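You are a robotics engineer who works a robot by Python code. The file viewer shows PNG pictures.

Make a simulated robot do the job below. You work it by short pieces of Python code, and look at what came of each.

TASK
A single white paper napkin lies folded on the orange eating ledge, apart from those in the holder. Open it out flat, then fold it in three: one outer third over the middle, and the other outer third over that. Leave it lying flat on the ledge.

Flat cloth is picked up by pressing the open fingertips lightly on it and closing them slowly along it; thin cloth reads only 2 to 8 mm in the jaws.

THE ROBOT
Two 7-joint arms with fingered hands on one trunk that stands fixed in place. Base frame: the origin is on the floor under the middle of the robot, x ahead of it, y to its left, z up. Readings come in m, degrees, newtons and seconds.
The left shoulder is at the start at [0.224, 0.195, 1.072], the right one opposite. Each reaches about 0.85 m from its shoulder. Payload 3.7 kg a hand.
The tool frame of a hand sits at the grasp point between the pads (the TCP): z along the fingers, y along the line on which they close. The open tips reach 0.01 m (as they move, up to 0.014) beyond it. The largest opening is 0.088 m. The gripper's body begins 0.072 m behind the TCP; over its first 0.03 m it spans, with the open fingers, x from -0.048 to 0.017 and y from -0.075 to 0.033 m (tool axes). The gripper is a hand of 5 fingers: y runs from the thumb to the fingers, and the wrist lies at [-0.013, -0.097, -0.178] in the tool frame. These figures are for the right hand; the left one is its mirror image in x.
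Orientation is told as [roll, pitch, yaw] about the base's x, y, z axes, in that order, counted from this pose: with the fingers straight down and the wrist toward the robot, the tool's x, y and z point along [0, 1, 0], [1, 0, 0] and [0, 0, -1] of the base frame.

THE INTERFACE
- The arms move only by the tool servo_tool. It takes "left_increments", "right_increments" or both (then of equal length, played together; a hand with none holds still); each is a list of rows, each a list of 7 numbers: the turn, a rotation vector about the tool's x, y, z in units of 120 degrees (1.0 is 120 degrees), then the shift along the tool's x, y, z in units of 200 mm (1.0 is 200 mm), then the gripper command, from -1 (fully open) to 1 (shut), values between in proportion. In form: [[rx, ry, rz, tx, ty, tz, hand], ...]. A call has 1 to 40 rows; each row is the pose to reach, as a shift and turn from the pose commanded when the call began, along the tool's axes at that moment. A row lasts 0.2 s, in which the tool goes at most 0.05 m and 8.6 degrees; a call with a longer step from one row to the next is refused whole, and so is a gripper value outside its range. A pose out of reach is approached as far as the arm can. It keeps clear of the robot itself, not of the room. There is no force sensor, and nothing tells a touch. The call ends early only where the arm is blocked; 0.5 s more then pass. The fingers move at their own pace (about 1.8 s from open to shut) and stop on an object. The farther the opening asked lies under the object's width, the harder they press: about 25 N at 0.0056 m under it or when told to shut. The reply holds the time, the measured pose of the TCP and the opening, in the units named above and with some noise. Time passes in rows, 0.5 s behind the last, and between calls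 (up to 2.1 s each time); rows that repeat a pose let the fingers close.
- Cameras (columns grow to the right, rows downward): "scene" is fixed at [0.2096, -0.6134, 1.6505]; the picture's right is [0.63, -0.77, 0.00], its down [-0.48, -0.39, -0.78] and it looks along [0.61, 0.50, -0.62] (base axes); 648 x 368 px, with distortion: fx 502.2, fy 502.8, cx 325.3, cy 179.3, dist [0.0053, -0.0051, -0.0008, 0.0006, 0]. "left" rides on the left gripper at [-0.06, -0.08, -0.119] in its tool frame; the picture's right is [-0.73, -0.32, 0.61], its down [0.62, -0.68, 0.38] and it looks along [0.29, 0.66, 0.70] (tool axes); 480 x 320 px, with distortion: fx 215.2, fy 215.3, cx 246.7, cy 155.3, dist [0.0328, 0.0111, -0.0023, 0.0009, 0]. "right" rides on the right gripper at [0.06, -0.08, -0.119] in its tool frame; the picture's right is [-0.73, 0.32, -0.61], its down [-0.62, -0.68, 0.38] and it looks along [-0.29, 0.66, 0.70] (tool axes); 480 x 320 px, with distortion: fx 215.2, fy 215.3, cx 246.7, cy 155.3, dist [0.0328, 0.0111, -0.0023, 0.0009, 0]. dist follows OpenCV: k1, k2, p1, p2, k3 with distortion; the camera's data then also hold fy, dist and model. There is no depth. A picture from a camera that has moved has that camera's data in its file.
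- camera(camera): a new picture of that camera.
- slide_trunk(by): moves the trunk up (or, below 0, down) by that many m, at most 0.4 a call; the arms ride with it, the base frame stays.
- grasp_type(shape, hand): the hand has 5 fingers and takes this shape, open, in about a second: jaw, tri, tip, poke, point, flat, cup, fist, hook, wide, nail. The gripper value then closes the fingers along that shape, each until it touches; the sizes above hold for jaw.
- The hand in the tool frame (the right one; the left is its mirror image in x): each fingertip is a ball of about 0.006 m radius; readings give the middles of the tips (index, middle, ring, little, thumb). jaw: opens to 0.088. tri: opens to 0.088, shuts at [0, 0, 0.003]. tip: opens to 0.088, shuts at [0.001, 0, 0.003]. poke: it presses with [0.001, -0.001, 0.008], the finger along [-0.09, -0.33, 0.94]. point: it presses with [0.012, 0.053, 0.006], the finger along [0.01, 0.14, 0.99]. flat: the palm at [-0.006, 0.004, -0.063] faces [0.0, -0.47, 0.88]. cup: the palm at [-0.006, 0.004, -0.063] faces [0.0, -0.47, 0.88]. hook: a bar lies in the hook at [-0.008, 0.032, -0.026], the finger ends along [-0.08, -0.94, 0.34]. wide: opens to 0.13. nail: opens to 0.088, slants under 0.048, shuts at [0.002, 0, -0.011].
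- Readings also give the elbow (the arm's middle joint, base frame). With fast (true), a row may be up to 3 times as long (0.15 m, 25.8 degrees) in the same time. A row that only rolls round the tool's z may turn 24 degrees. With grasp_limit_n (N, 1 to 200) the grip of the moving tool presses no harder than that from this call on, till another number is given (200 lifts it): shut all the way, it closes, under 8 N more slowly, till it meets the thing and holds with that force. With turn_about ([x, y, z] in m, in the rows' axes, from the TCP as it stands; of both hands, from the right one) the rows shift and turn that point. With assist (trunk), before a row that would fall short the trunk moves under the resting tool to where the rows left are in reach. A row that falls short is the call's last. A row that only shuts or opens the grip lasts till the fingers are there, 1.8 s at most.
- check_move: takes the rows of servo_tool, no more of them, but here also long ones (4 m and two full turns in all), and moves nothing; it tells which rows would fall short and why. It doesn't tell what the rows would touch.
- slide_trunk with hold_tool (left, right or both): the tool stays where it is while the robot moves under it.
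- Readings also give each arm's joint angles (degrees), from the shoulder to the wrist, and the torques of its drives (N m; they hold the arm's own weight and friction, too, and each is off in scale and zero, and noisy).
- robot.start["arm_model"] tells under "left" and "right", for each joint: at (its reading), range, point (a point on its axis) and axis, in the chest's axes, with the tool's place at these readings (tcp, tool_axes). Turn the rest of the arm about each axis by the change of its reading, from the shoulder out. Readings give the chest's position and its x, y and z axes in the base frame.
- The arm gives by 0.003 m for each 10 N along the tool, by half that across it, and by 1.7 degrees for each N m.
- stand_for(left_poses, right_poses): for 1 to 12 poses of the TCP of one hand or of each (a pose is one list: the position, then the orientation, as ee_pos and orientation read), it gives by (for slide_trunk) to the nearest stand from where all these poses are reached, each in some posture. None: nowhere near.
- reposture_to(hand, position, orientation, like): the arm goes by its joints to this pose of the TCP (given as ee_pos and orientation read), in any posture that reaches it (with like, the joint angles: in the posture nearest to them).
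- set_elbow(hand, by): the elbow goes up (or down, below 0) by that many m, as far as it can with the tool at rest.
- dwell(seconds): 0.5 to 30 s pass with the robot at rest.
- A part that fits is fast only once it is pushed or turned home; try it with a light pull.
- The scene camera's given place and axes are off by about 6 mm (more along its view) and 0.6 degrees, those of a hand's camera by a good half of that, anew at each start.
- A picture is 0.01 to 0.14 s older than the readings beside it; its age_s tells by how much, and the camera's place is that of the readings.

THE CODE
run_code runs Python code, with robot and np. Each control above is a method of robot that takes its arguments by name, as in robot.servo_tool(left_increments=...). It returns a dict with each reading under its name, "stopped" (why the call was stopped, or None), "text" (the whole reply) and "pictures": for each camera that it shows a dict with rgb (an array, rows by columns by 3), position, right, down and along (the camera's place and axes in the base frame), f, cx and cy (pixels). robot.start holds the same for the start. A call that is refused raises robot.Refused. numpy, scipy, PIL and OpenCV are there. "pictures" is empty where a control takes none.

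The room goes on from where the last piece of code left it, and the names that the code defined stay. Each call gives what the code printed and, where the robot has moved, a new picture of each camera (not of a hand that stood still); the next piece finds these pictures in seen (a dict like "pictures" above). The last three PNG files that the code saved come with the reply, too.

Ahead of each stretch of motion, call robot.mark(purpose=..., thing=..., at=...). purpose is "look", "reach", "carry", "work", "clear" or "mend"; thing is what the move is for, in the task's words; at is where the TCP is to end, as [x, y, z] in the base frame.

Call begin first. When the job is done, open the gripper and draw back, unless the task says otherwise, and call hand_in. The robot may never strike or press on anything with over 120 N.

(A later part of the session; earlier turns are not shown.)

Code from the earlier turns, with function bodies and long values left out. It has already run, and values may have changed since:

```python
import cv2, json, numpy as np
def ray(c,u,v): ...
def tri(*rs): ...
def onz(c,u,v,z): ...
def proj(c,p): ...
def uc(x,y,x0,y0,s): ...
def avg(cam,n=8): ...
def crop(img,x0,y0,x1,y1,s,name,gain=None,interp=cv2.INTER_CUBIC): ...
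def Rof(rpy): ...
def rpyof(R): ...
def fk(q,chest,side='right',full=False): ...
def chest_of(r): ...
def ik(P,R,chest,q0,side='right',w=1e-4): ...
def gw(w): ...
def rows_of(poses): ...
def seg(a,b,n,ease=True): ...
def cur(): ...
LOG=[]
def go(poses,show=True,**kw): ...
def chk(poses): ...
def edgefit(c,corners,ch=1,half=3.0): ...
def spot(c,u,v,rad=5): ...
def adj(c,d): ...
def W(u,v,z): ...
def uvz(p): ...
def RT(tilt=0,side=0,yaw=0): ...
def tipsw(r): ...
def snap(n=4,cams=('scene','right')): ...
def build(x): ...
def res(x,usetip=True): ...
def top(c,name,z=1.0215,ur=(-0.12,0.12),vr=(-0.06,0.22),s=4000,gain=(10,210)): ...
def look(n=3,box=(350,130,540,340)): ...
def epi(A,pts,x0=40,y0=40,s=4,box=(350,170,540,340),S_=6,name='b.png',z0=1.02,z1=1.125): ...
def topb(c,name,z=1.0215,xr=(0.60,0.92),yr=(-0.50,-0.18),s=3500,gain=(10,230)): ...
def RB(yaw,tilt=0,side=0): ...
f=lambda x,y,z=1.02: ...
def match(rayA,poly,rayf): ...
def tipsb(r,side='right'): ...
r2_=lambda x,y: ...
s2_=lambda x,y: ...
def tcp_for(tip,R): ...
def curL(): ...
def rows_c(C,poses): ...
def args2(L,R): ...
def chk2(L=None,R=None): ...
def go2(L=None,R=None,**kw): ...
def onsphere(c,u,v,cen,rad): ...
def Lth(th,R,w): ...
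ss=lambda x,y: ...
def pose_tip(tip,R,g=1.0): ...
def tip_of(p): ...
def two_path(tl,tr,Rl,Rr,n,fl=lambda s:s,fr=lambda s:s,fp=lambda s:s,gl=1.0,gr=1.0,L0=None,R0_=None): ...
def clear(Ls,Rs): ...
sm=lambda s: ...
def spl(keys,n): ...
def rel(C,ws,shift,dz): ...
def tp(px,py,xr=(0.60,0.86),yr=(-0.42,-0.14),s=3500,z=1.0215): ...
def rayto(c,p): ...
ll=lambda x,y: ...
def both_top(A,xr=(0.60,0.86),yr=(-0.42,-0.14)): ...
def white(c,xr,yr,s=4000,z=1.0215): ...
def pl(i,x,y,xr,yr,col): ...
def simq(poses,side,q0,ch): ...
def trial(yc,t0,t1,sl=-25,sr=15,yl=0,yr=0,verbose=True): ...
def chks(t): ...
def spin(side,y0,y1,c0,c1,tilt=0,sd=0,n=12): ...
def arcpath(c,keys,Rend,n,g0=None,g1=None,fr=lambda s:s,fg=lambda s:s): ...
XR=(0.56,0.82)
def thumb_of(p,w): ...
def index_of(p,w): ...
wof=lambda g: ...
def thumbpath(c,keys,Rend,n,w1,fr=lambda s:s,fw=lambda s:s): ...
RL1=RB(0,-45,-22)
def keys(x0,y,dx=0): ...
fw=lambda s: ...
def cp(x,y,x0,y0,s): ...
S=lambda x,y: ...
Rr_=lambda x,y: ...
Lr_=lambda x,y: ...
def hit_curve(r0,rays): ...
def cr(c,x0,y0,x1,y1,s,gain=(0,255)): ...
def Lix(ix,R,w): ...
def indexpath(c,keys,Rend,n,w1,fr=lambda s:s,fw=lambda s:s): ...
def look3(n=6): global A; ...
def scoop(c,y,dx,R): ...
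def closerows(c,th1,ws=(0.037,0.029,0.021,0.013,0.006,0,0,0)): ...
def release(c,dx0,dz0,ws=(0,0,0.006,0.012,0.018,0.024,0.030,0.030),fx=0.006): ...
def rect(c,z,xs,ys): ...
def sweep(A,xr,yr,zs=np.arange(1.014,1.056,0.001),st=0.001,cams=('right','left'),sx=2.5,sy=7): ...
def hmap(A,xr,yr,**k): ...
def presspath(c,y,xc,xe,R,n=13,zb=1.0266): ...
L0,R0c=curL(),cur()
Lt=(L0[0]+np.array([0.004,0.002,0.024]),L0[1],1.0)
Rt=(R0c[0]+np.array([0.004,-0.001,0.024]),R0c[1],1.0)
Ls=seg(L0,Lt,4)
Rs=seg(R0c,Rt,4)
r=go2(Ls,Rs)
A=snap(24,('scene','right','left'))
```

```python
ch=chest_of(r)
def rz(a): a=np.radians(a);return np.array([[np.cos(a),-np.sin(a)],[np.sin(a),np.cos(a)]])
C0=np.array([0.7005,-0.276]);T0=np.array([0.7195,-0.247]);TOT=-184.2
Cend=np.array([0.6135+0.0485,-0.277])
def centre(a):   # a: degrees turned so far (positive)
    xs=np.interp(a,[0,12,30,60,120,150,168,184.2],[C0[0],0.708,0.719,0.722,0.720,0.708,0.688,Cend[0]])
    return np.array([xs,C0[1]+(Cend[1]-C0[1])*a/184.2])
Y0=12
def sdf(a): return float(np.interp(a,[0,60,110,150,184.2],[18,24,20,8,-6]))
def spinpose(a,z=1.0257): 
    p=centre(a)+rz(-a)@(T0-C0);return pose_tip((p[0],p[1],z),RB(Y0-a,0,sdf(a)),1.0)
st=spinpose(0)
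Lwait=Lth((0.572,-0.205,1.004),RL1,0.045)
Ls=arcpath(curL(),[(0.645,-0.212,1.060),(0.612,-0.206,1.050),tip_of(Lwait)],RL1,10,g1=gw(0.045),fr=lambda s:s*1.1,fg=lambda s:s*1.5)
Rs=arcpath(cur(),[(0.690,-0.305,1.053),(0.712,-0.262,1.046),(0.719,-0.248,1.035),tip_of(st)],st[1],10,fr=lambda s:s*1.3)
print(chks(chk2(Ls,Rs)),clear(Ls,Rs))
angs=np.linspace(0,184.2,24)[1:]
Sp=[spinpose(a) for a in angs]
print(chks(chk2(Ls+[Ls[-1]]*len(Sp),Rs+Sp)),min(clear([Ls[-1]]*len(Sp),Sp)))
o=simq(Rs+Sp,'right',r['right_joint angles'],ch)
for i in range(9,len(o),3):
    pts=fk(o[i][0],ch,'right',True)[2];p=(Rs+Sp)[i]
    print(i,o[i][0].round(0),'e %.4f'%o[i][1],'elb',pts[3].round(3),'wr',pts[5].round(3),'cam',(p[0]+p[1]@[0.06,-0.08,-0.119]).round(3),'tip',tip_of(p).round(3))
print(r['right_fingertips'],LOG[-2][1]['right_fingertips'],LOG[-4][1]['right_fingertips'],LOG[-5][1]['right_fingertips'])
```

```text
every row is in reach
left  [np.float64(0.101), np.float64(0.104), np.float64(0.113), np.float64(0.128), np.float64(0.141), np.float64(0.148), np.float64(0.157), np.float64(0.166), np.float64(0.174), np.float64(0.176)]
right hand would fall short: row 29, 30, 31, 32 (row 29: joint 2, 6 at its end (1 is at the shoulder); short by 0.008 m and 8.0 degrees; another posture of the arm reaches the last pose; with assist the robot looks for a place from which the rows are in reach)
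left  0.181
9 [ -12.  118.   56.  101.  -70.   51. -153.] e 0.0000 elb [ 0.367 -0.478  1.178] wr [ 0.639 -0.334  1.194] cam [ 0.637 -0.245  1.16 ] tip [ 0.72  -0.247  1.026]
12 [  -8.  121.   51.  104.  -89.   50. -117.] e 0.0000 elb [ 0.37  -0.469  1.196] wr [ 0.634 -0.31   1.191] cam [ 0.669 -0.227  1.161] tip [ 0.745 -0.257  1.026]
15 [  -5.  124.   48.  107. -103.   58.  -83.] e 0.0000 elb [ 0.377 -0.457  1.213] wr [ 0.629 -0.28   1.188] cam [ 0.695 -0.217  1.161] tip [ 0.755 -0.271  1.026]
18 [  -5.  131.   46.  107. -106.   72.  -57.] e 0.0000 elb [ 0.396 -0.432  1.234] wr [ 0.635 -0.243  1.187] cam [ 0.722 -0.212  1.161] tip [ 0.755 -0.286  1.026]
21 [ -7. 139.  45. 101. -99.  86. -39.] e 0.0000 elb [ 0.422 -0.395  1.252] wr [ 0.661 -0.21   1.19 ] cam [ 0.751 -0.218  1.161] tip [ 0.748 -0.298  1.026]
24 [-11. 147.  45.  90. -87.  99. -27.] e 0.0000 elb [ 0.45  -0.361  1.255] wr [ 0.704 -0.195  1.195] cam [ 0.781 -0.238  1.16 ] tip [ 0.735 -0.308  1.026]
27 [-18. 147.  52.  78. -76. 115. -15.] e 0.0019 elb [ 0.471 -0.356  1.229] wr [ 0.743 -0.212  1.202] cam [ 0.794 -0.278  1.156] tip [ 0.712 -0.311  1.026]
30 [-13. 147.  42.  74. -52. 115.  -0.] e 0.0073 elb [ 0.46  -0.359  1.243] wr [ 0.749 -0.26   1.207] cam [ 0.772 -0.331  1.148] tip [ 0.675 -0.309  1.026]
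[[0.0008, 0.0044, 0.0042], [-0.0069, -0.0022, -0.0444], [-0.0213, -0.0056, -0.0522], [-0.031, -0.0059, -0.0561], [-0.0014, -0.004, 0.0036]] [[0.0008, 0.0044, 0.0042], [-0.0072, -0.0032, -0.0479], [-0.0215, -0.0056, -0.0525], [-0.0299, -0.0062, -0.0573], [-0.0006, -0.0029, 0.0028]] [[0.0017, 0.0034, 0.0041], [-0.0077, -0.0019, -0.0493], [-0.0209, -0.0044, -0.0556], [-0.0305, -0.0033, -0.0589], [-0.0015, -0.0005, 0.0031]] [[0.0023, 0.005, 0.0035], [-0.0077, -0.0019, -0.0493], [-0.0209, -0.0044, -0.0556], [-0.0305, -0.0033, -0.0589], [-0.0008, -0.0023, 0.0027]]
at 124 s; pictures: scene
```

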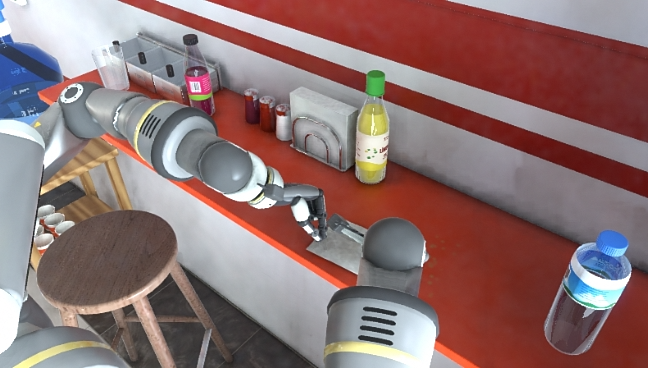

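```python
def mk(Y0_,sds,tl=-3):
    def sp(a,z=1.0257):
        p=centre(a)+rz(-a)@(T0-C0);return pose_tip((p[0],p[1],z),RB(Y0_-a,tl,float(np.interp(a,[0,60,110,150,184.2],sds))),gw(0.005))
    return sp
import itertools
for Y0_,sds in [(26,[15,24,26,20,8]),(26,[15,24,26,26,18]),(26,[15,24,26,14,-6]),(26,[15,24,24,5,-20]),(30,[10,20,28,22,0]),(30,[10,20,28,28,25])]:
    sp=mk(Y0_,sds);st=sp(0)
    Rs=arcpath(cur(),[(0.690,-0.305,1.053),(0.712,-0.262,1.046),(0.719,-0.248,1.035),tip_of(st)],st[1],10,fr=lambda s:s*1.3)
    Sp=[sp(a) for a in angs]
    o=simq(Rs+Sp,'right',r['right_joint angles'],ch)
    print(Y0_,sds,chks(chk2(Ls+[Ls[-1]]*len(Sp),Rs+Sp))[:150].replace('\n',' '))
    for i in (9,24,27,30,32): print('    ',i,o[i][0].round(0),'e %.4f'%o[i][1],fk(o[i][0],ch,'right',True)[2][5].round(3))
```

```text
26 [15, 24, 26, 20, 8] right hand would fall short: row 31, 32, 33 (row 31: joint 2, 6 at its end (1 is at the shoulder); short by 0.007 m and 6.0 degrees; the last pose is 
     9 [ -25.  116.   73.   97.  -67.   56. -172.] e 0.0000 [ 0.65  -0.346  1.192]
     24 [ -20.  134.   63.  103. -109.  105.  -31.] e 0.0000 [ 0.657 -0.197  1.18 ]
     27 [-19. 142.  59.  93. -94. 115. -14.] e 0.0000 [ 0.694 -0.183  1.185]
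     30 [-13. 147.  46.  86. -68. 115.  -0.] e 0.0053 [ 0.719 -0.204  1.194]
     32 [ -9. 147.  39.  85. -52. 115.  10.] e 0.0035 [ 0.722 -0.232  1.198]
26 [15, 24, 26, 26, 18] right hand would fall short: row 31, 32, 33 (row 31: joint 2, 6 at its end (1 is at the shoulder); short by 0.009 m and 6.0 degrees; the last pose is 
     9 [ -25.  116.   73.   97.  -67.   56. -172.] e 0.0000 [ 0.65  -0.346  1.192]
     24 [ -20.  134.   63.  104. -111.  104.  -30.] e 0.0000 [ 0.653 -0.196  1.177]
     27 [-19. 141.  60.  97. -97. 115. -10.] e 0.0000 [ 0.681 -0.176  1.177]
     30 [-13. 147.  47.  90. -73. 115.   7.] e 0.0047 [ 0.705 -0.186  1.185]
     32 [ -9. 147.  42.  90. -58. 115.  18.] e 0.0069 [ 0.707 -0.206  1.19 ]
26 [15, 24, 26, 14, -6] right hand would fall short: row 30, 31, 32, 33 (row 30: joint 2, 6 at its end (1 is at the shoulder); short by 0.006 m and 5.0 degrees; the last pose
     9 [ -25.  116.   73.   97.  -67.   56. -172.] e 0.0000 [ 0.65  -0.346  1.192]
     24 [ -20.  135.   63.  102. -108.  105.  -32.] e 0.0000 [ 0.661 -0.197  1.182]
     27 [-19. 143.  58.  89. -90. 115. -19.] e 0.0000 [ 0.708 -0.189  1.191]
     30 [-13. 147.  43.  81. -62. 115.  -9.] e 0.0092 [ 0.735 -0.23   1.201]
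     32 [ -9. 147.  34.  78. -43. 115.  -2.] e 0.0042 [ 0.737 -0.272  1.202]
26 [15, 24, 24, 5, -20] right hand would fall short: row 29, 30, 31, 32, 33 (row 29: joint 2, 6 at its end (1 is at the shoulder); short by 0.004 m and 5.0 degrees; no clear 
     9 [ -25.  116.   73.   97.  -67.   56. -172.] e 0.0000 [ 0.65  -0.346  1.192]
     24 [ -20.  136.   63.   99. -106.  106.  -36.] e 0.0000 [ 0.672 -0.197  1.187]
     27 [-18. 146.  54.  83. -84. 115. -26.] e 0.0000 [ 0.729 -0.2    1.198]
     30 [-13. 147.  40.  75. -54. 115. -18.] e 0.0175 [ 0.748 -0.262  1.203]
     32 [ -9. 147.  28.  74. -33. 115. -13.] e 0.0107 [ 0.746 -0.313  1.196]
30 [10, 20, 28, 22, 0] right hand would fall short: row 32, 33 (row 32: joint 2, 6 at its end (1 is at the shoulder); short by 0.013 m and 9.0 degrees; the last pose is in r
     9 [ -49.  116.  106.   98.  -80.   68. -172.] e 0.0000 [ 0.65  -0.338  1.196]
     24 [ -40.  129.   91.  106. -125.  115.  -40.] e 0.0000 [ 0.644 -0.203  1.177]
     27 [-20. 139.  62.  97. -98. 115. -16.] e 0.0000 [ 0.68  -0.182  1.182]
     30 [-12. 147.  46.  85. -68. 115.  -6.] e 0.0029 [ 0.721 -0.207  1.196]
     32 [ -9. 147.  37.  82. -49. 115.   0.] e 0.0027 [ 0.728 -0.248  1.202]
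30 [10, 20, 28, 28, 25] right hand would fall short: row 32, 33 (row 32: joint 2, 6 at its end (1 is at the shoulder); short by 0.011 m and 6.0 degrees; the last pose is in r
     9 [ -49.  116.  106.   98.  -80.   68. -172.] e 0.0000 [ 0.65  -0.338  1.196]
     24 [ -41.  128.   92.  107. -126.  115.  -39.] e 0.0000 [ 0.64  -0.203  1.174]
     27 [ -20.  138.   62.  101. -102.  115.  -11.] e 0.0000 [ 0.667 -0.177  1.174]
     30 [-12. 147.  47.  94. -78. 115.   8.] e 0.0003 [ 0.692 -0.171  1.177]
     32 [ -9. 147.  43.  95. -65. 115.  21.] e 0.0080 [ 0.69  -0.185  1.181]
at 124 s; pictures: scene
```

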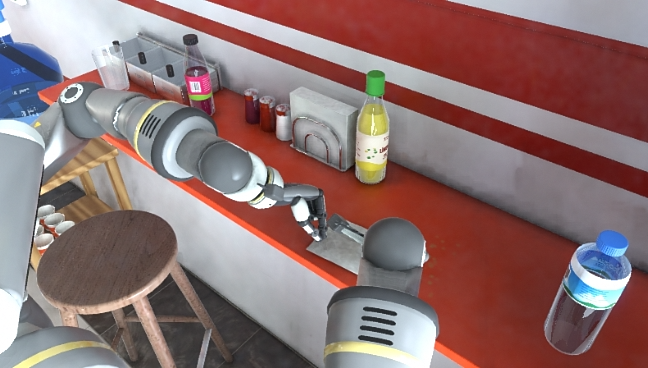

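```python
T0=np.array([0.7205,-0.247])
def centre(a): return np.array([np.interp(a,[0,12,30,60,110,145],[C0[0],0.707,0.717,0.721,0.721,0.716]),C0[1]])
def spinpose(a,z=1.0252,tl=-5,Y0_=15):
    p=centre(a)+rz(-a)@(T0-C0);return pose_tip((p[0],p[1],z),RB(Y0_-a,tl,float(np.interp(a,[0,60,145],[18,22,24]))),gw(0.005))
st=spinpose(0)
RLw=RB(0,-15,-25)
Lwait=pose_tip((0.600,-0.150,1.050),RLw,1.0)
Ls=arcpath(curL(),[(0.635,-0.19,1.056),tip_of(Lwait)],RLw,9)
Rs=arcpath(cur(),[(0.690,-0.305,1.053),(0.712,-0.262,1.046),(0.720,-0.248,1.035),tip_of(st)],st[1],9,g1=gw(0.005),fr=lambda s:s*1.3,fg=lambda s:1)
angs=[145*sm(i/20) for i in range(1,21)]
Sp=[spinpose(a) for a in angs]
print(chks(chk2(Ls+[Ls[-1]]*len(Sp),Rs+Sp)),clear(Ls,Rs),clear([Ls[-1]]*len(Sp),Sp))
```

```text
right hand would fall short: row 29 (row 29: joint 2, 6 at its end (1 is at the shoulder); short by 0.002 m and 4.0 degrees; the last pose is in reach with the trunk moved by 0.05 m; with assist the robot looks for a place from which the rows are in reach)
left  [np.float64(0.102), np.float64(0.105), np.float64(0.11), np.float64(0.118), np.float64(0.128), np.float64(0.139), np.float64(0.151), np.float64(0.158), np.float64(0.164)] [np.float64(0.162), np.float64(0.161), np.float64(0.16), np.float64(0.16), np.float64(0.163), np.float64(0.165), np.float64(0.169), np.float64(0.175), np.float64(0.168), np.float64(0.158), np.float64(0.15), np.float64(0.147), np.float64(0.147), np.float64(0.15), np.float64(0.156), np.float64(0.163), np.float64(0.17), np.float64(0.178), np.float64(0.184), np.float64(0.19)]
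at 124 s; pictures: scene
```

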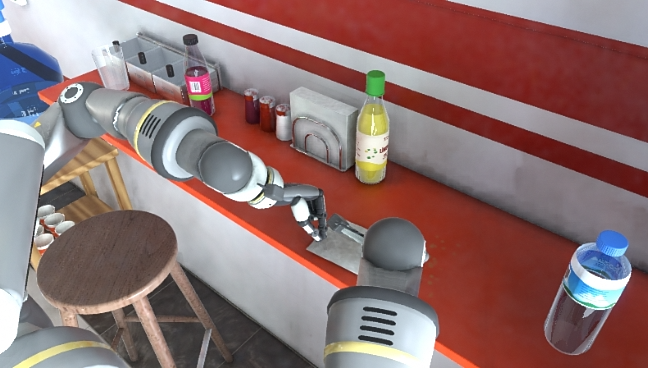

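```python
angs=[135*sm(i/20) for i in range(1,21)]
Sp=[spinpose(a) for a in angs]
print(chks(chk2(Ls+[Ls[-1]]*len(Sp),Rs+Sp)))
robot.mark(purpose='reach',thing='napkin',at=Rs[-1][0].round(3).tolist())
r=go2(Ls,Rs)
print(r['right_fingertips'])
A=snap(4,('scene','right','left'))
both_top(A,xr=(0.58,0.84))
```

```text
every row is in reach
left 
stopped None t 126.6
  left [0.5991, -0.1484, 1.0534] err [-0.0002  0.0003  0.0008] rot err 0.3 w 0.0 tips [[0.6005, -0.1515, 1.0515], [0.5949, -0.1483, 1.0498]]
     q [151.4, 12.6, -90.9, 121.2, -124.6, 79.7, -57.2] elb [0.5234, 0.2372, 1.2117] tq [12.25, 0.82, 7.15, -2.38, -0.71, 0.01, 0.02]
  right [0.7211, -0.2484, 1.031] err [ 0.0006 -0.0004  0.003 ] rot err 0.2 w 0.0038 tips [[0.7273, -0.2447, 1.0296], [0.713, -0.2492, 1.0288]]
     q [-12.4, 115.2, 57.4, 102.7, -71.1, 46.6, -157.0] elb [0.3612, -0.4856, 1.169] tq [9.75, 8.07, 5.96, -1.25, 0.09, -0.09, -0.1]
[[0.0013, 0.0068, 0.0025], [-0.0068, -0.0041, -0.0384], [-0.0206, -0.0057, -0.0461], [-0.0301, -0.0068, -0.0513], [0.0008, -0.0082, 0.0018]]
at 127 s; pictures: scene, right, left, a.png, c.png
```

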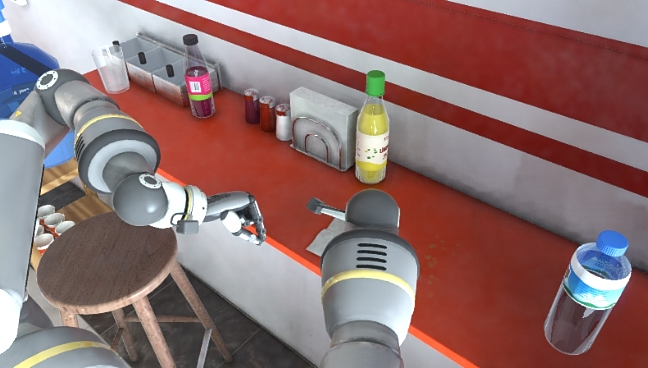

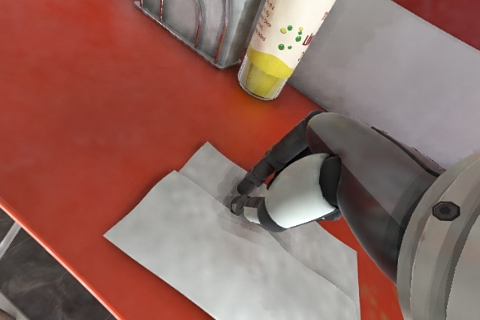

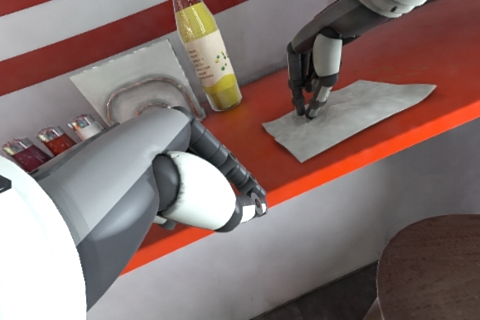

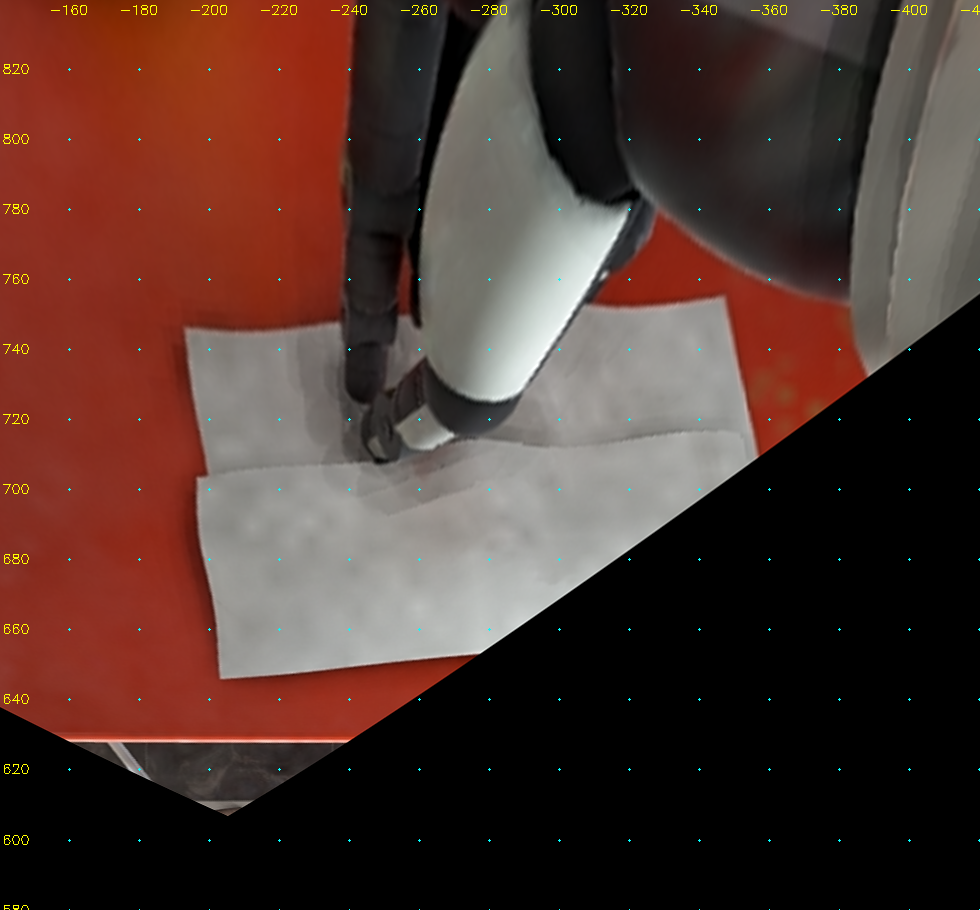

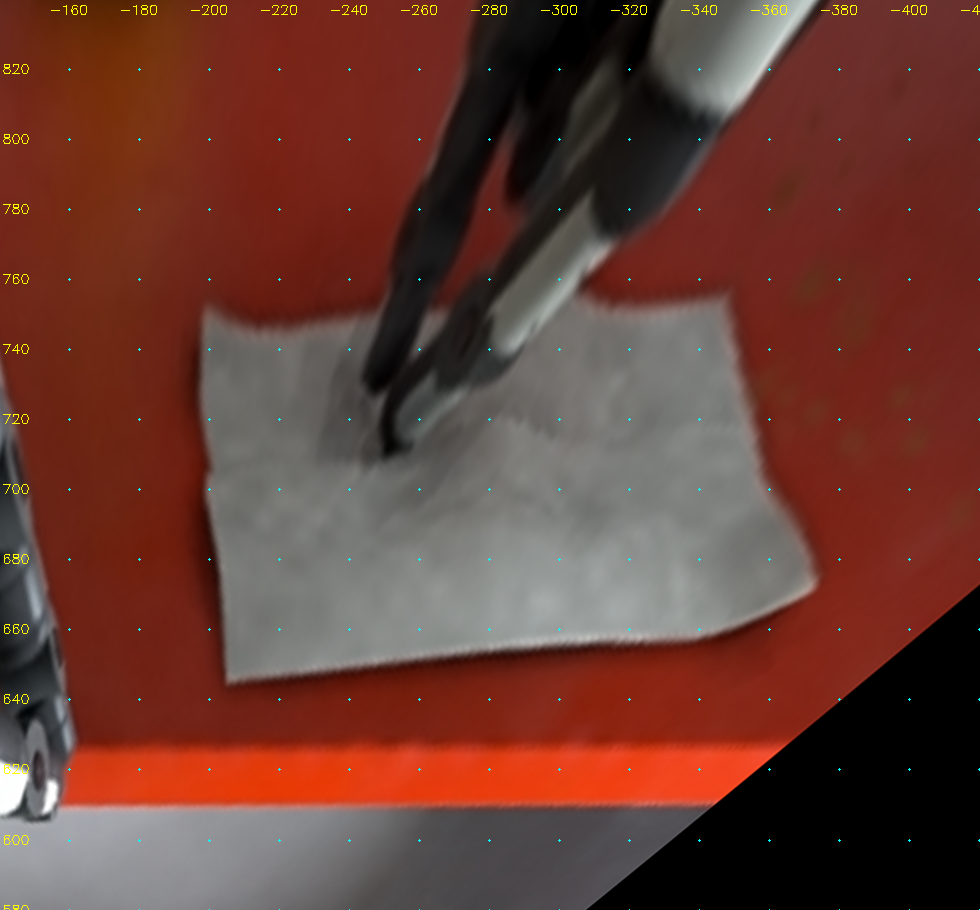

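```python
Sp=[spinpose(0,1.0250,2)]+[spinpose(a,1.0250,2) for a in (3,8,15,22.5,30,37.5,44.5,50)]
print(chks(chk2(None,Sp)))
robot.mark(purpose='work',thing='napkin',at=Sp[-1][0].round(3).tolist())
r=go2(None,Sp)
print(r['right_fingertips'])
A=snap(4,('scene','right','left'))
both_top(A,xr=(0.58,0.84))
```

```text
every row is in reach
right 
stopped None t 128.9
  left [0.597, -0.15, 1.0511] err [-0.0023 -0.0013 -0.0015] rot err 0.3 w 0.0 tips [[0.5984, -0.1531, 1.0492], [0.5928, -0.1499, 1.0475]]
     q [152.0, 12.5, -90.4, 121.2, -124.2, 80.0, -57.4] elb [0.5309, 0.2392, 1.2097] tq [13.21, 0.86, 7.56, -2.24, -0.54, 0.11, -0.05]
  right [0.7549, -0.2731, 1.0295] err [0.0007 0.0005 0.0017] rot err 0.3 w 0.0062 tips [[0.7602, -0.2739, 1.0281], [0.7516, -0.2687, 1.0293]]
     q [-3.2, 125.6, 45.9, 105.4, -98.4, 57.8, -86.9] elb [0.3821, -0.4522, 1.2168] tq [10.2, 6.71, 5.28, -1.95, 0.17, 0.27, -0.18]
[[0.0018, 0.0048, 0.002], [-0.0073, -0.0037, -0.0426], [-0.0219, -0.0057, -0.0487], [-0.0299, -0.0068, -0.0545], [0.0015, -0.0052, 0.001]]
at 129 s; pictures: scene, right, a.png, c.png
```

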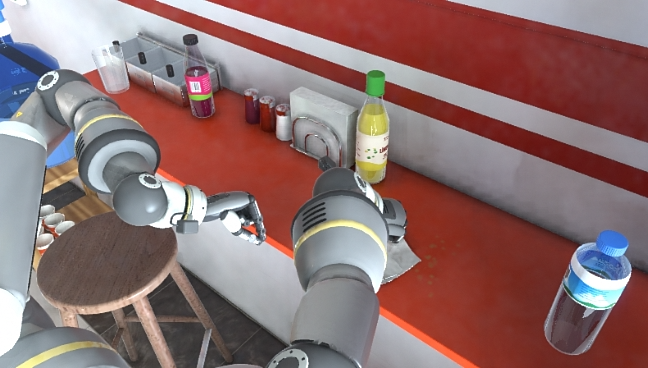

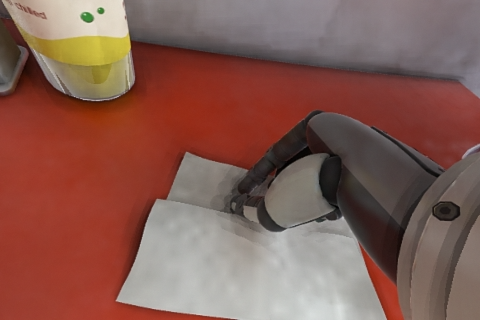

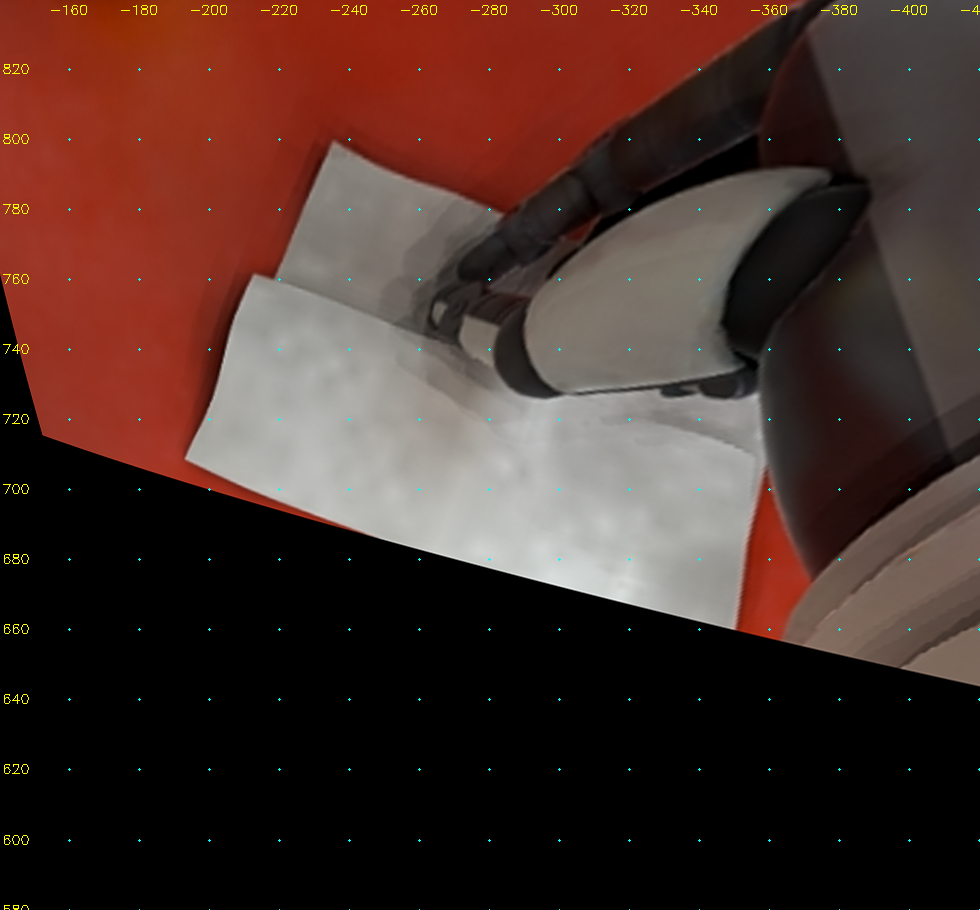

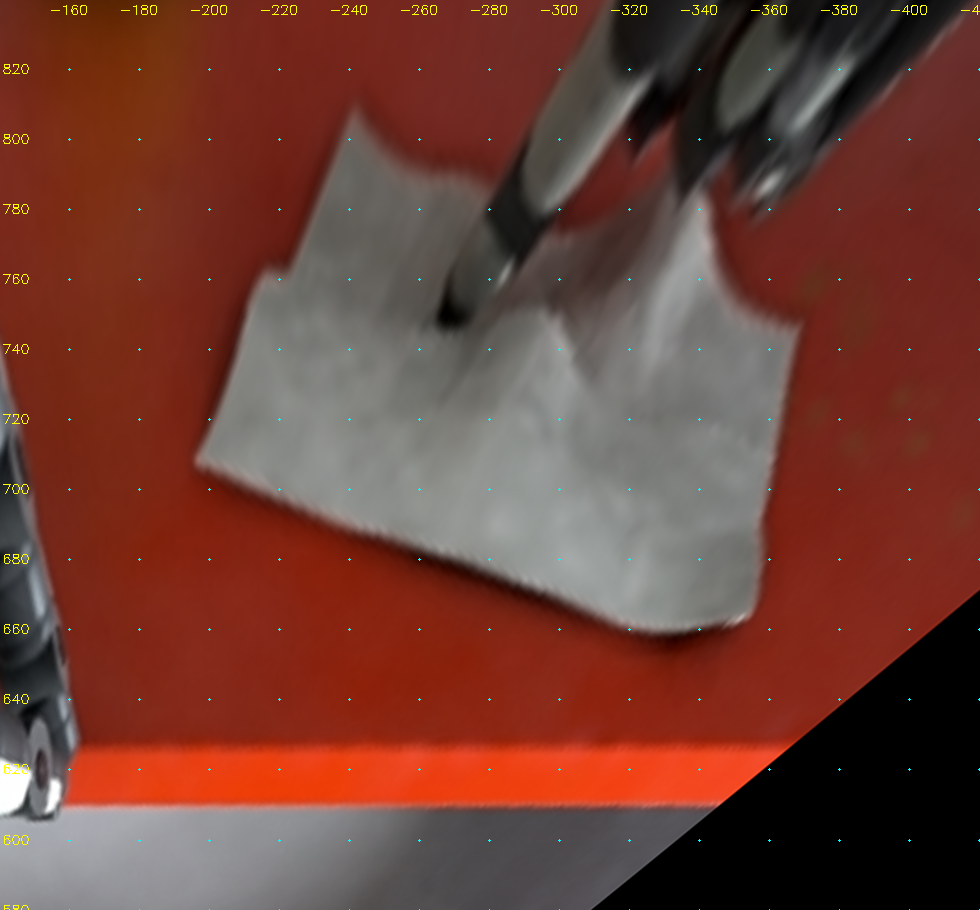

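```python
def Lix(ix,R,w): return (np.array(ix)-R@np.array([0,(w/2+0.0055),0.0028]),R,gw(w))
def index_of(p,w=None): 
    w=wof(p[2]) if w is None else w
    return p[0]+p[1]@np.array([0,(w/2+0.0055),0.0028])
RLs=RB(-12,10,-28);RRs=RB(8,10,22);W=0.010
PL=np.array([0.773,-0.2405]);PR=np.array([0.7265,-0.345])
Ls=indexpath(curL(),[(0.67,-0.19,1.062),(0.745,-0.228,1.055),(0.770,-0.2395,1.041),(*PL,1.034)],RLs,12,W,fr=lambda s:s*1.2,fw=lambda s:s*3)
i0=index_of(cur())
Rs=indexpath(cur(),[i0+np.array([0,0,0.010]),(0.752,-0.290,1.054),(0.735,-0.332,1.052),(0.727,-0.344,1.041),(*PR,1.034)],RRs,12,W,fr=lambda s:(s-0.1)/0.7,fw=lambda s:1.0*(s>0.2))
def turnrows(pl0,pr0,pl1,th1,d1,n,RL,RR,z=1.0258,zl=None,fd=lambda s:min(1,s*3),fp=None):
    v=np.array(pl0)-np.array(pr0);th0=np.degrees(np.arctan2(v[1],v[0]))%360;d0=np.linalg.norm(v)
    if th0>270: th0-=360
    L,R=[],[]
    for i in range(1,n+1):
        s=sm(i/n);th=np.radians(th0+(th1-th0)*s);d=d0+(d1-d0)*fd(i/n)
        pl=np.array(pl0)+(np.array(pl1)-np.array(pl0))*s if fp is None else fp(s)
        pr=pl-d*np.array([np.cos(th),np.sin(th)])
        L.append(Lix((*pl,zl or z),RL,W));R.append(Lix((*pr,z),RR,W))
    return L,R
L2,R2=turnrows(PL,PR,(0.782,-0.243),3,0.123,12,RLs,RRs)
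print(chk2(Ls+L2,Rs+R2),clear(Ls,Rs),clear(L2,R2))
ch=chest_of(r)
for side,ps in (('left',Ls+L2),('right',Rs+R2)):
    o=simq(ps,side,r[side+'_joint angles'],ch)
    for i in (11,23): print(side,o[i][0].round(0),'%.4f'%o[i][1],[p.round(3).tolist() for p in fk(o[i][0],ch,side,True)[2][3:]],(ps[i][0]+ps[i][1]@[0.06*(1 if side=='right' else -1),-0.08,-0.119]).round(3))
```

```text
every row is in reach
left fingertips at the last pose, as now bent (base frame): [[0.772, -0.244, 1.028], [0.783, -0.213, 1.069], [0.784, -0.197, 1.068], [0.785, -0.187, 1.068], [0.767, -0.239, 1.028]]
right fingertips at the last pose, as now bent (base frame): [[0.656, -0.249, 1.026], [0.657, -0.273, 1.065], [0.656, -0.289, 1.067], [0.656, -0.299, 1.067], [0.641, -0.253, 1.029]] [np.float64(0.179), np.float64(0.167), np.float64(0.153), np.float64(0.143), np.float64(0.131), np.float64(0.117), np.float64(0.111), np.float64(0.112), np.float64(0.12), np.float64(0.129), np.float64(0.13), np.float64(0.131)] [np.float64(0.133), np.float64(0.135), np.float64(0.137), np.float64(0.138), np.float64(0.137), np.float64(0.136), np.float64(0.134), np.float64(0.133), np.float64(0.13), np.float64(0.124), np.float64(0.12), np.float64(0.116)]
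left [ 138.   -8.  -82.   51.  -92.   66. -119.] 0.0000 [[0.543, 0.117, 1.137], [0.616, 0.048, 1.16], [0.716, -0.13, 1.204], [0.737, -0.156, 1.16]] [ 0.71  -0.223  1.183]
left [ 137.  -10.  -82.   47.  -92.   65. -121.] 0.0000 [[0.542, 0.108, 1.132], [0.618, 0.042, 1.153], [0.725, -0.133, 1.196], [0.746, -0.158, 1.152]] [ 0.719 -0.225  1.175]
right [ -13.  115.   58.   84.  -60.   68. -166.] 0.0000 [[0.36, -0.485, 1.164], [0.461, -0.488, 1.185], [0.661, -0.434, 1.213], [0.684, -0.415, 1.167]] [ 0.66  -0.344  1.183]
right [  -6.  110.   58.  110.  -69.   63. -143.] 0.0000 [[0.333, -0.498, 1.16], [0.427, -0.463, 1.181], [0.594, -0.339, 1.205], [0.617, -0.319, 1.159]] [ 0.593 -0.249  1.175]
at 129 s; pictures: scene
```

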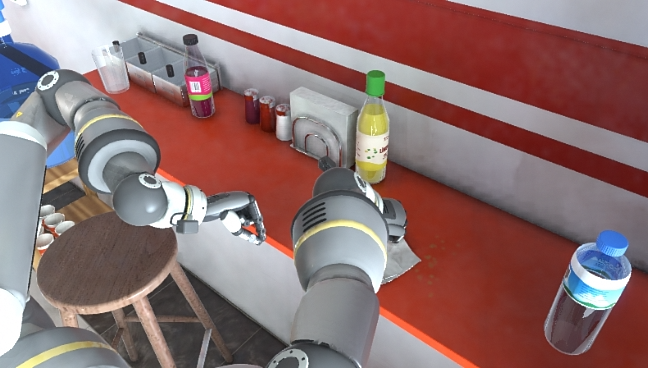

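```python
robot.mark(purpose='mend',thing='napkin',at=Rs[-1][0].round(3).tolist())
r=go2(Ls,Rs)
A=snap(4,('scene','right','left'))
XR=(0.58,0.84)
both_top(A,xr=XR)
```

```text
stopped None t 132.2
  left [0.7617, -0.237, 1.0377] err [-0.0019  0.0002 -0.0006] rot err 0.2 w 0.0109 tips [[0.771, -0.242, 1.0333], [0.7502, -0.2359, 1.038]]
     q [140.5, -7.9, -85.9, 51.9, -87.8, 63.6, -118.3] elb [0.5435, 0.1205, 1.1474] tq [18.09, 1.61, 6.83, -0.49, -0.09, -0.5, 0.03]
  right [0.7159, -0.3485, 1.0376] err [-0.001  -0.0011 -0.0008] rot err 0.1 w 0.0084 tips [[0.726, -0.346, 1.0318], [0.7042, -0.3493, 1.0366]]
     q [-10.9, 115.2, 56.2, 83.8, -58.6, 66.9, -166.3] elb [0.3574, -0.4827, 1.1673] tq [12.12, 9.6, 7.76, -1.88, 0.32, -0.51, -0.03]
at 132 s; pictures: scene, right, left, a.png, c.png
```

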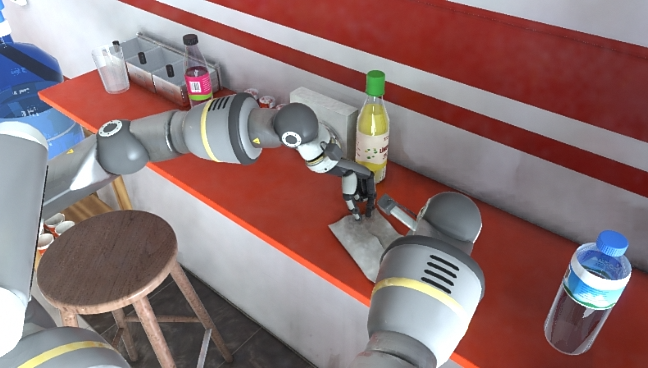

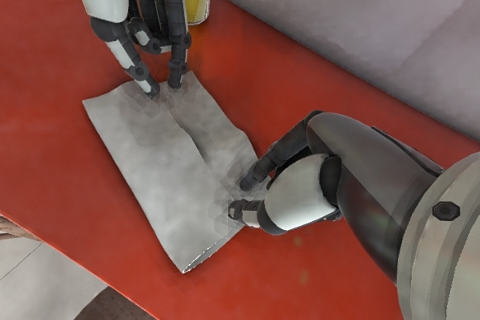

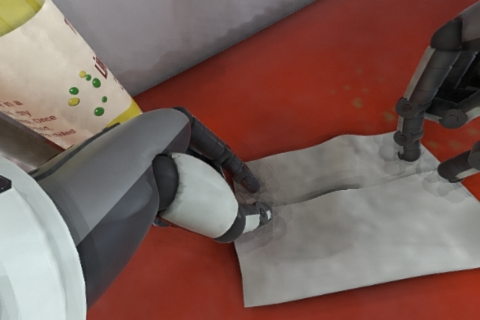

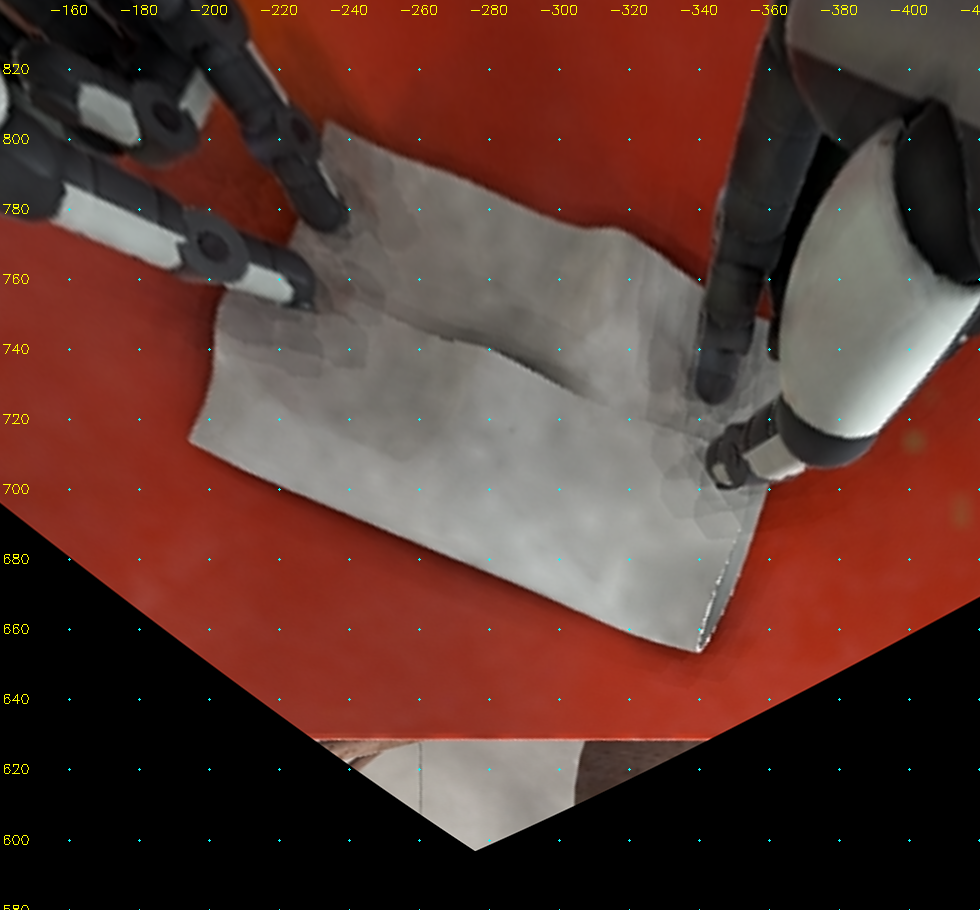

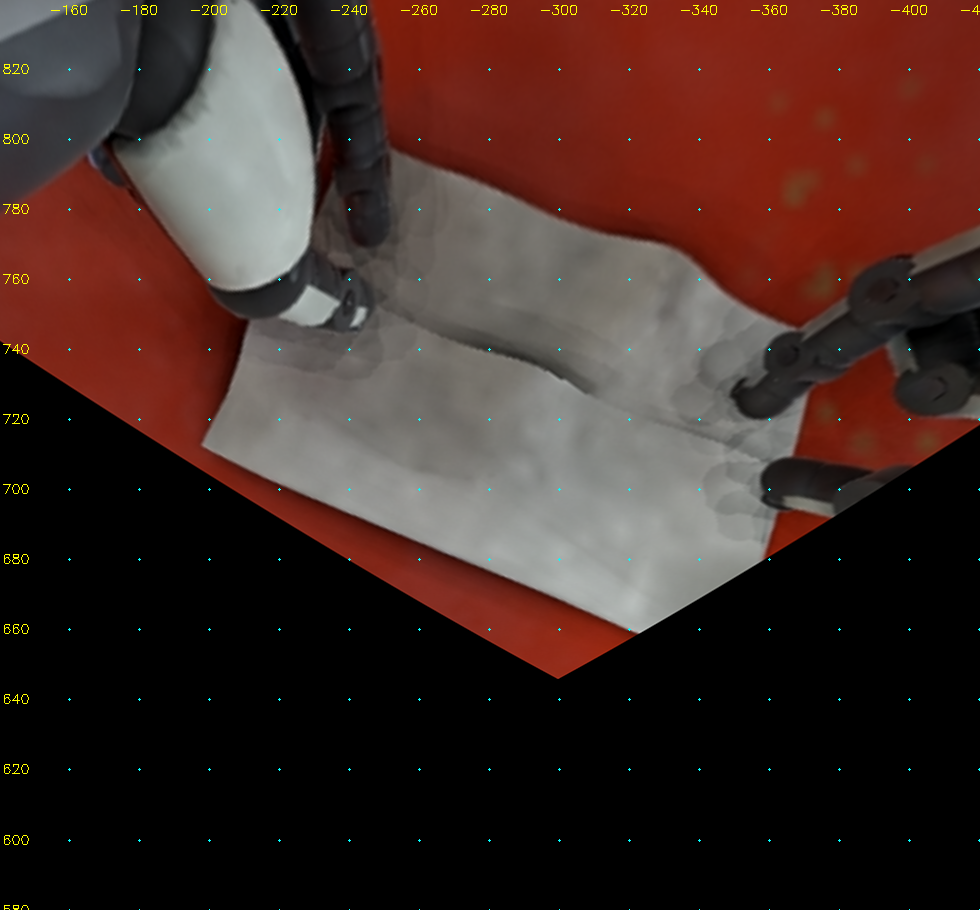

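```python
PL=np.array([0.774,-0.2405]);PR=np.array([0.729,-0.348])
L1=[Lix((*PL,1.030),RLs,W),Lix((*PL,1.0257),RLs,W)];R1=[Lix((*PR,1.030),RRs,W),Lix((*PR,1.0258),RRs,W)]
L2,R2=turnrows(PL,PR,(0.784,-0.243),3,0.1215,13,RLs,RRs,z=1.0258,zl=1.0257)
print(chks(chk2(L1+L2,R1+R2)))
robot.mark(purpose='work',thing='napkin',at=R2[-1][0].round(3).tolist())
r=go2(L1+L2,R1+R2)
A=snap(4,('scene','right','left'))
YR=(-0.38,-0.10)
both_top(A,xr=XR,yr=YR)
```

```text
every row is in reach
left 
stopped None t 135.7
  left [0.7726, -0.2403, 1.032] err [-0.002  -0.0006  0.002 ] rot err 0.1 w 0.0103 tips [[0.7828, -0.2439, 1.0262], [0.7611, -0.2392, 1.0323]]
     q [139.5, -10.0, -85.7, 47.0, -87.4, 63.2, -121.5] elb [0.5419, 0.1125, 1.1409] tq [15.33, 1.34, 4.78, -0.58, -0.24, -0.19, -0.04]
  right [0.6552, -0.253, 1.034] err [ 0.0022 -0.0012  0.0038] rot err 0.3 w 0.0054 tips [[0.6653, -0.2505, 1.0283], [0.6435, -0.2538, 1.0329]]
     q [-2.9, 111.7, 53.5, 108.7, -67.4, 61.5, -143.9] elb [0.3346, -0.4945, 1.17] tq [8.22, 9.52, 5.89, -1.28, 0.17, -0.09, -0.07]
at 136 s; pictures: scene, right, left, a.png, c.png
```

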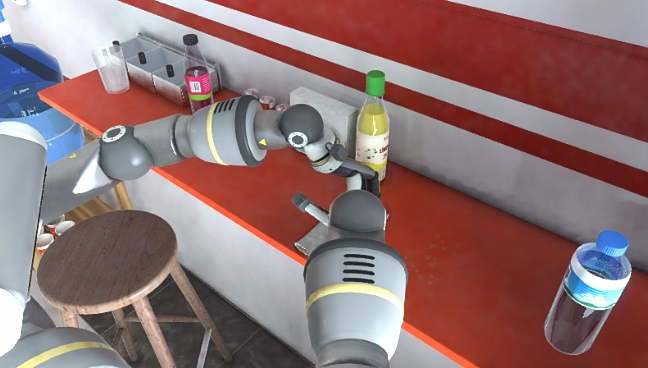

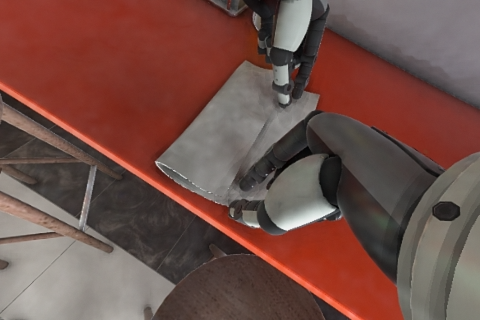

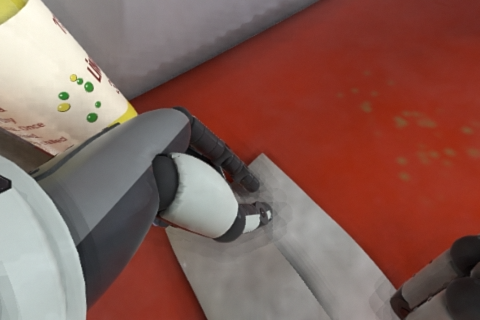

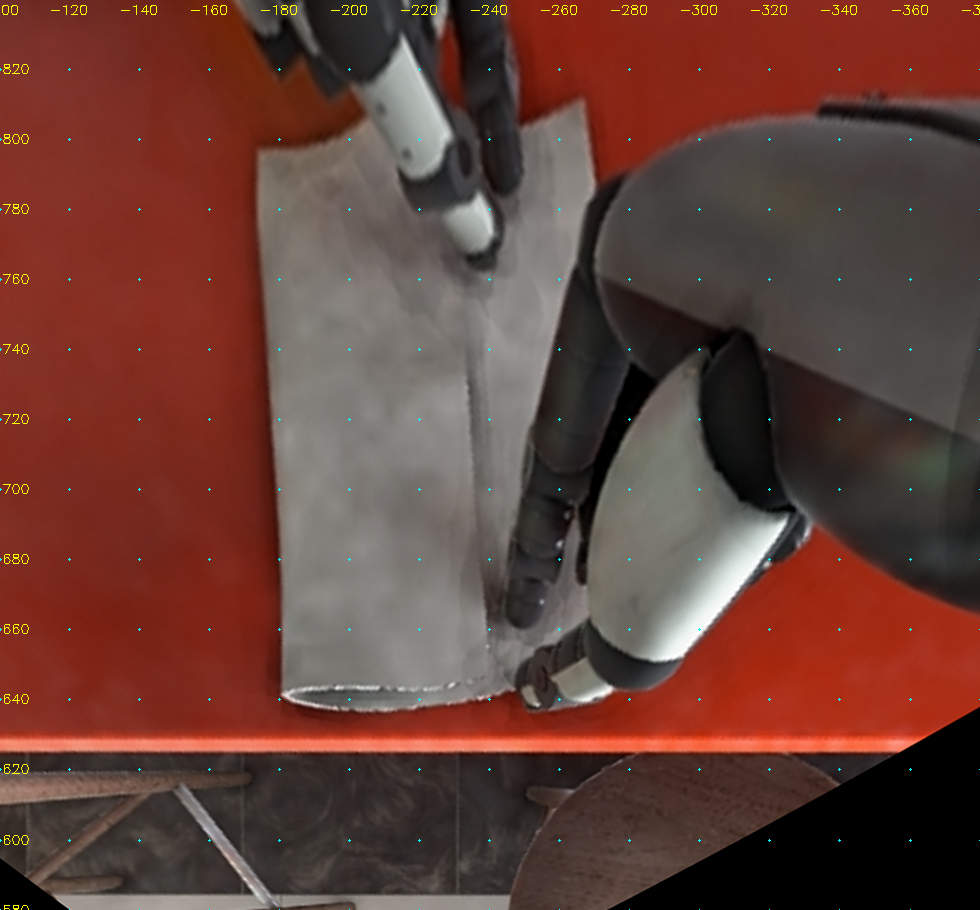

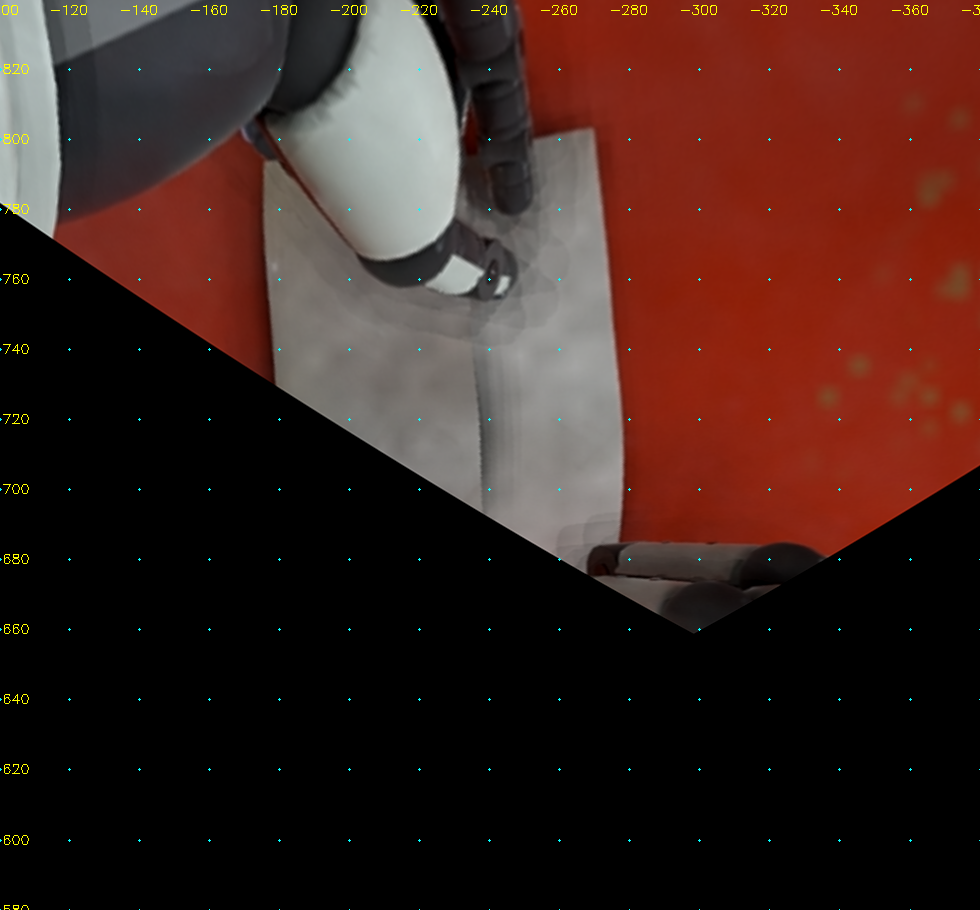

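```python
PL=np.array([0.658,-0.2535]);PR=np.array([0.785,-0.246])
il,ir=index_of(curL()),index_of(cur())
Ls=indexpath(curL(),[il+[0,0,0.010],(0.765,-0.222,1.050),(0.72,-0.205,1.054),(0.675,-0.228,1.050),(0.659,-0.251,1.040),(*PL,1.033)],RLs,13,W)
Rs=indexpath(cur(),[ir+[0,0,0.010],(0.678,-0.275,1.050),(0.722,-0.293,1.054),(0.768,-0.272,1.050),(0.784,-0.249,1.040),(*PR,1.033)],RRs,13,W)
from scipy.interpolate import PchipInterpolator as PC
fp=lambda s:np.array([PC([0,0.3,0.65,0.85,1],[PL[0],0.662,0.661,0.652,0.640])(s),PL[1]+(-0.207-PL[1])*min(1,s/0.9)])
L2,R2=turnrows(PL,PR,None,90,0.129,16,RLs,RRs,fp=fp)
print(chks(chk2(Ls+L2,Rs+R2)),min(clear(Ls,Rs)),min(clear(L2,R2)))
print([index_of(p).round(3).tolist() for p in Ls[:3]],[index_of(p).round(3).tolist() for p in R2])
robot.mark(purpose='reach',thing='napkin',at=Rs[-1][0].round(3).tolist())
r=go2(Ls,Rs)
A=snap(4,('scene','right','left'))
both_top(A,xr=XR,yr=YR)
```

```text
every row is in reach
left  0.104 0.109
[[0.784, -0.243, 1.034], [0.781, -0.24, 1.042], [0.773, -0.23, 1.048]] [[0.786, -0.252, 1.026], [0.787, -0.259, 1.026], [0.787, -0.267, 1.026], [0.786, -0.277, 1.026], [0.782, -0.287, 1.026], [0.775, -0.297, 1.026], [0.766, -0.307, 1.026], [0.756, -0.316, 1.026], [0.743, -0.323, 1.026], [0.729, -0.329, 1.026], [0.713, -0.333, 1.026], [0.696, -0.334, 1.026], [0.679, -0.335, 1.026], [0.664, -0.335, 1.026], [0.651, -0.336, 1.026], [0.64, -0.336, 1.026]]
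stopped None t 138.7
  left [0.6491, -0.2514, 1.037] err [ 0.0005 -0.0012 -0.0003] rot err 0.3 w 0.0092 tips [[0.6588, -0.255, 1.0319], [0.6376, -0.2503, 1.0374]]
     q [143.6, -1.4, -87.9, 81.7, -94.9, 63.7, -92.0] elb [0.5385, 0.159, 1.1746] tq [15.04, 1.47, 8.1, -1.84, -0.22, -0.45, -0.1]
  right [0.778, -0.2492, 1.0379] err [ 0.0026 -0.0008  0.0005] rot err 0.1 w 0.0095 tips [[0.7881, -0.2467, 1.0321], [0.7663, -0.25, 1.0369]]
     q [-19.5, 130.6, 59.3, 78.1, -56.9, 59.5, -158.8] elb [0.4265, -0.4325, 1.1924] tq [15.1, 6.04, 7.28, -2.63, 0.25, -0.45, -0.02]
at 139 s; pictures: scene, right, left, a.png, c.png
```

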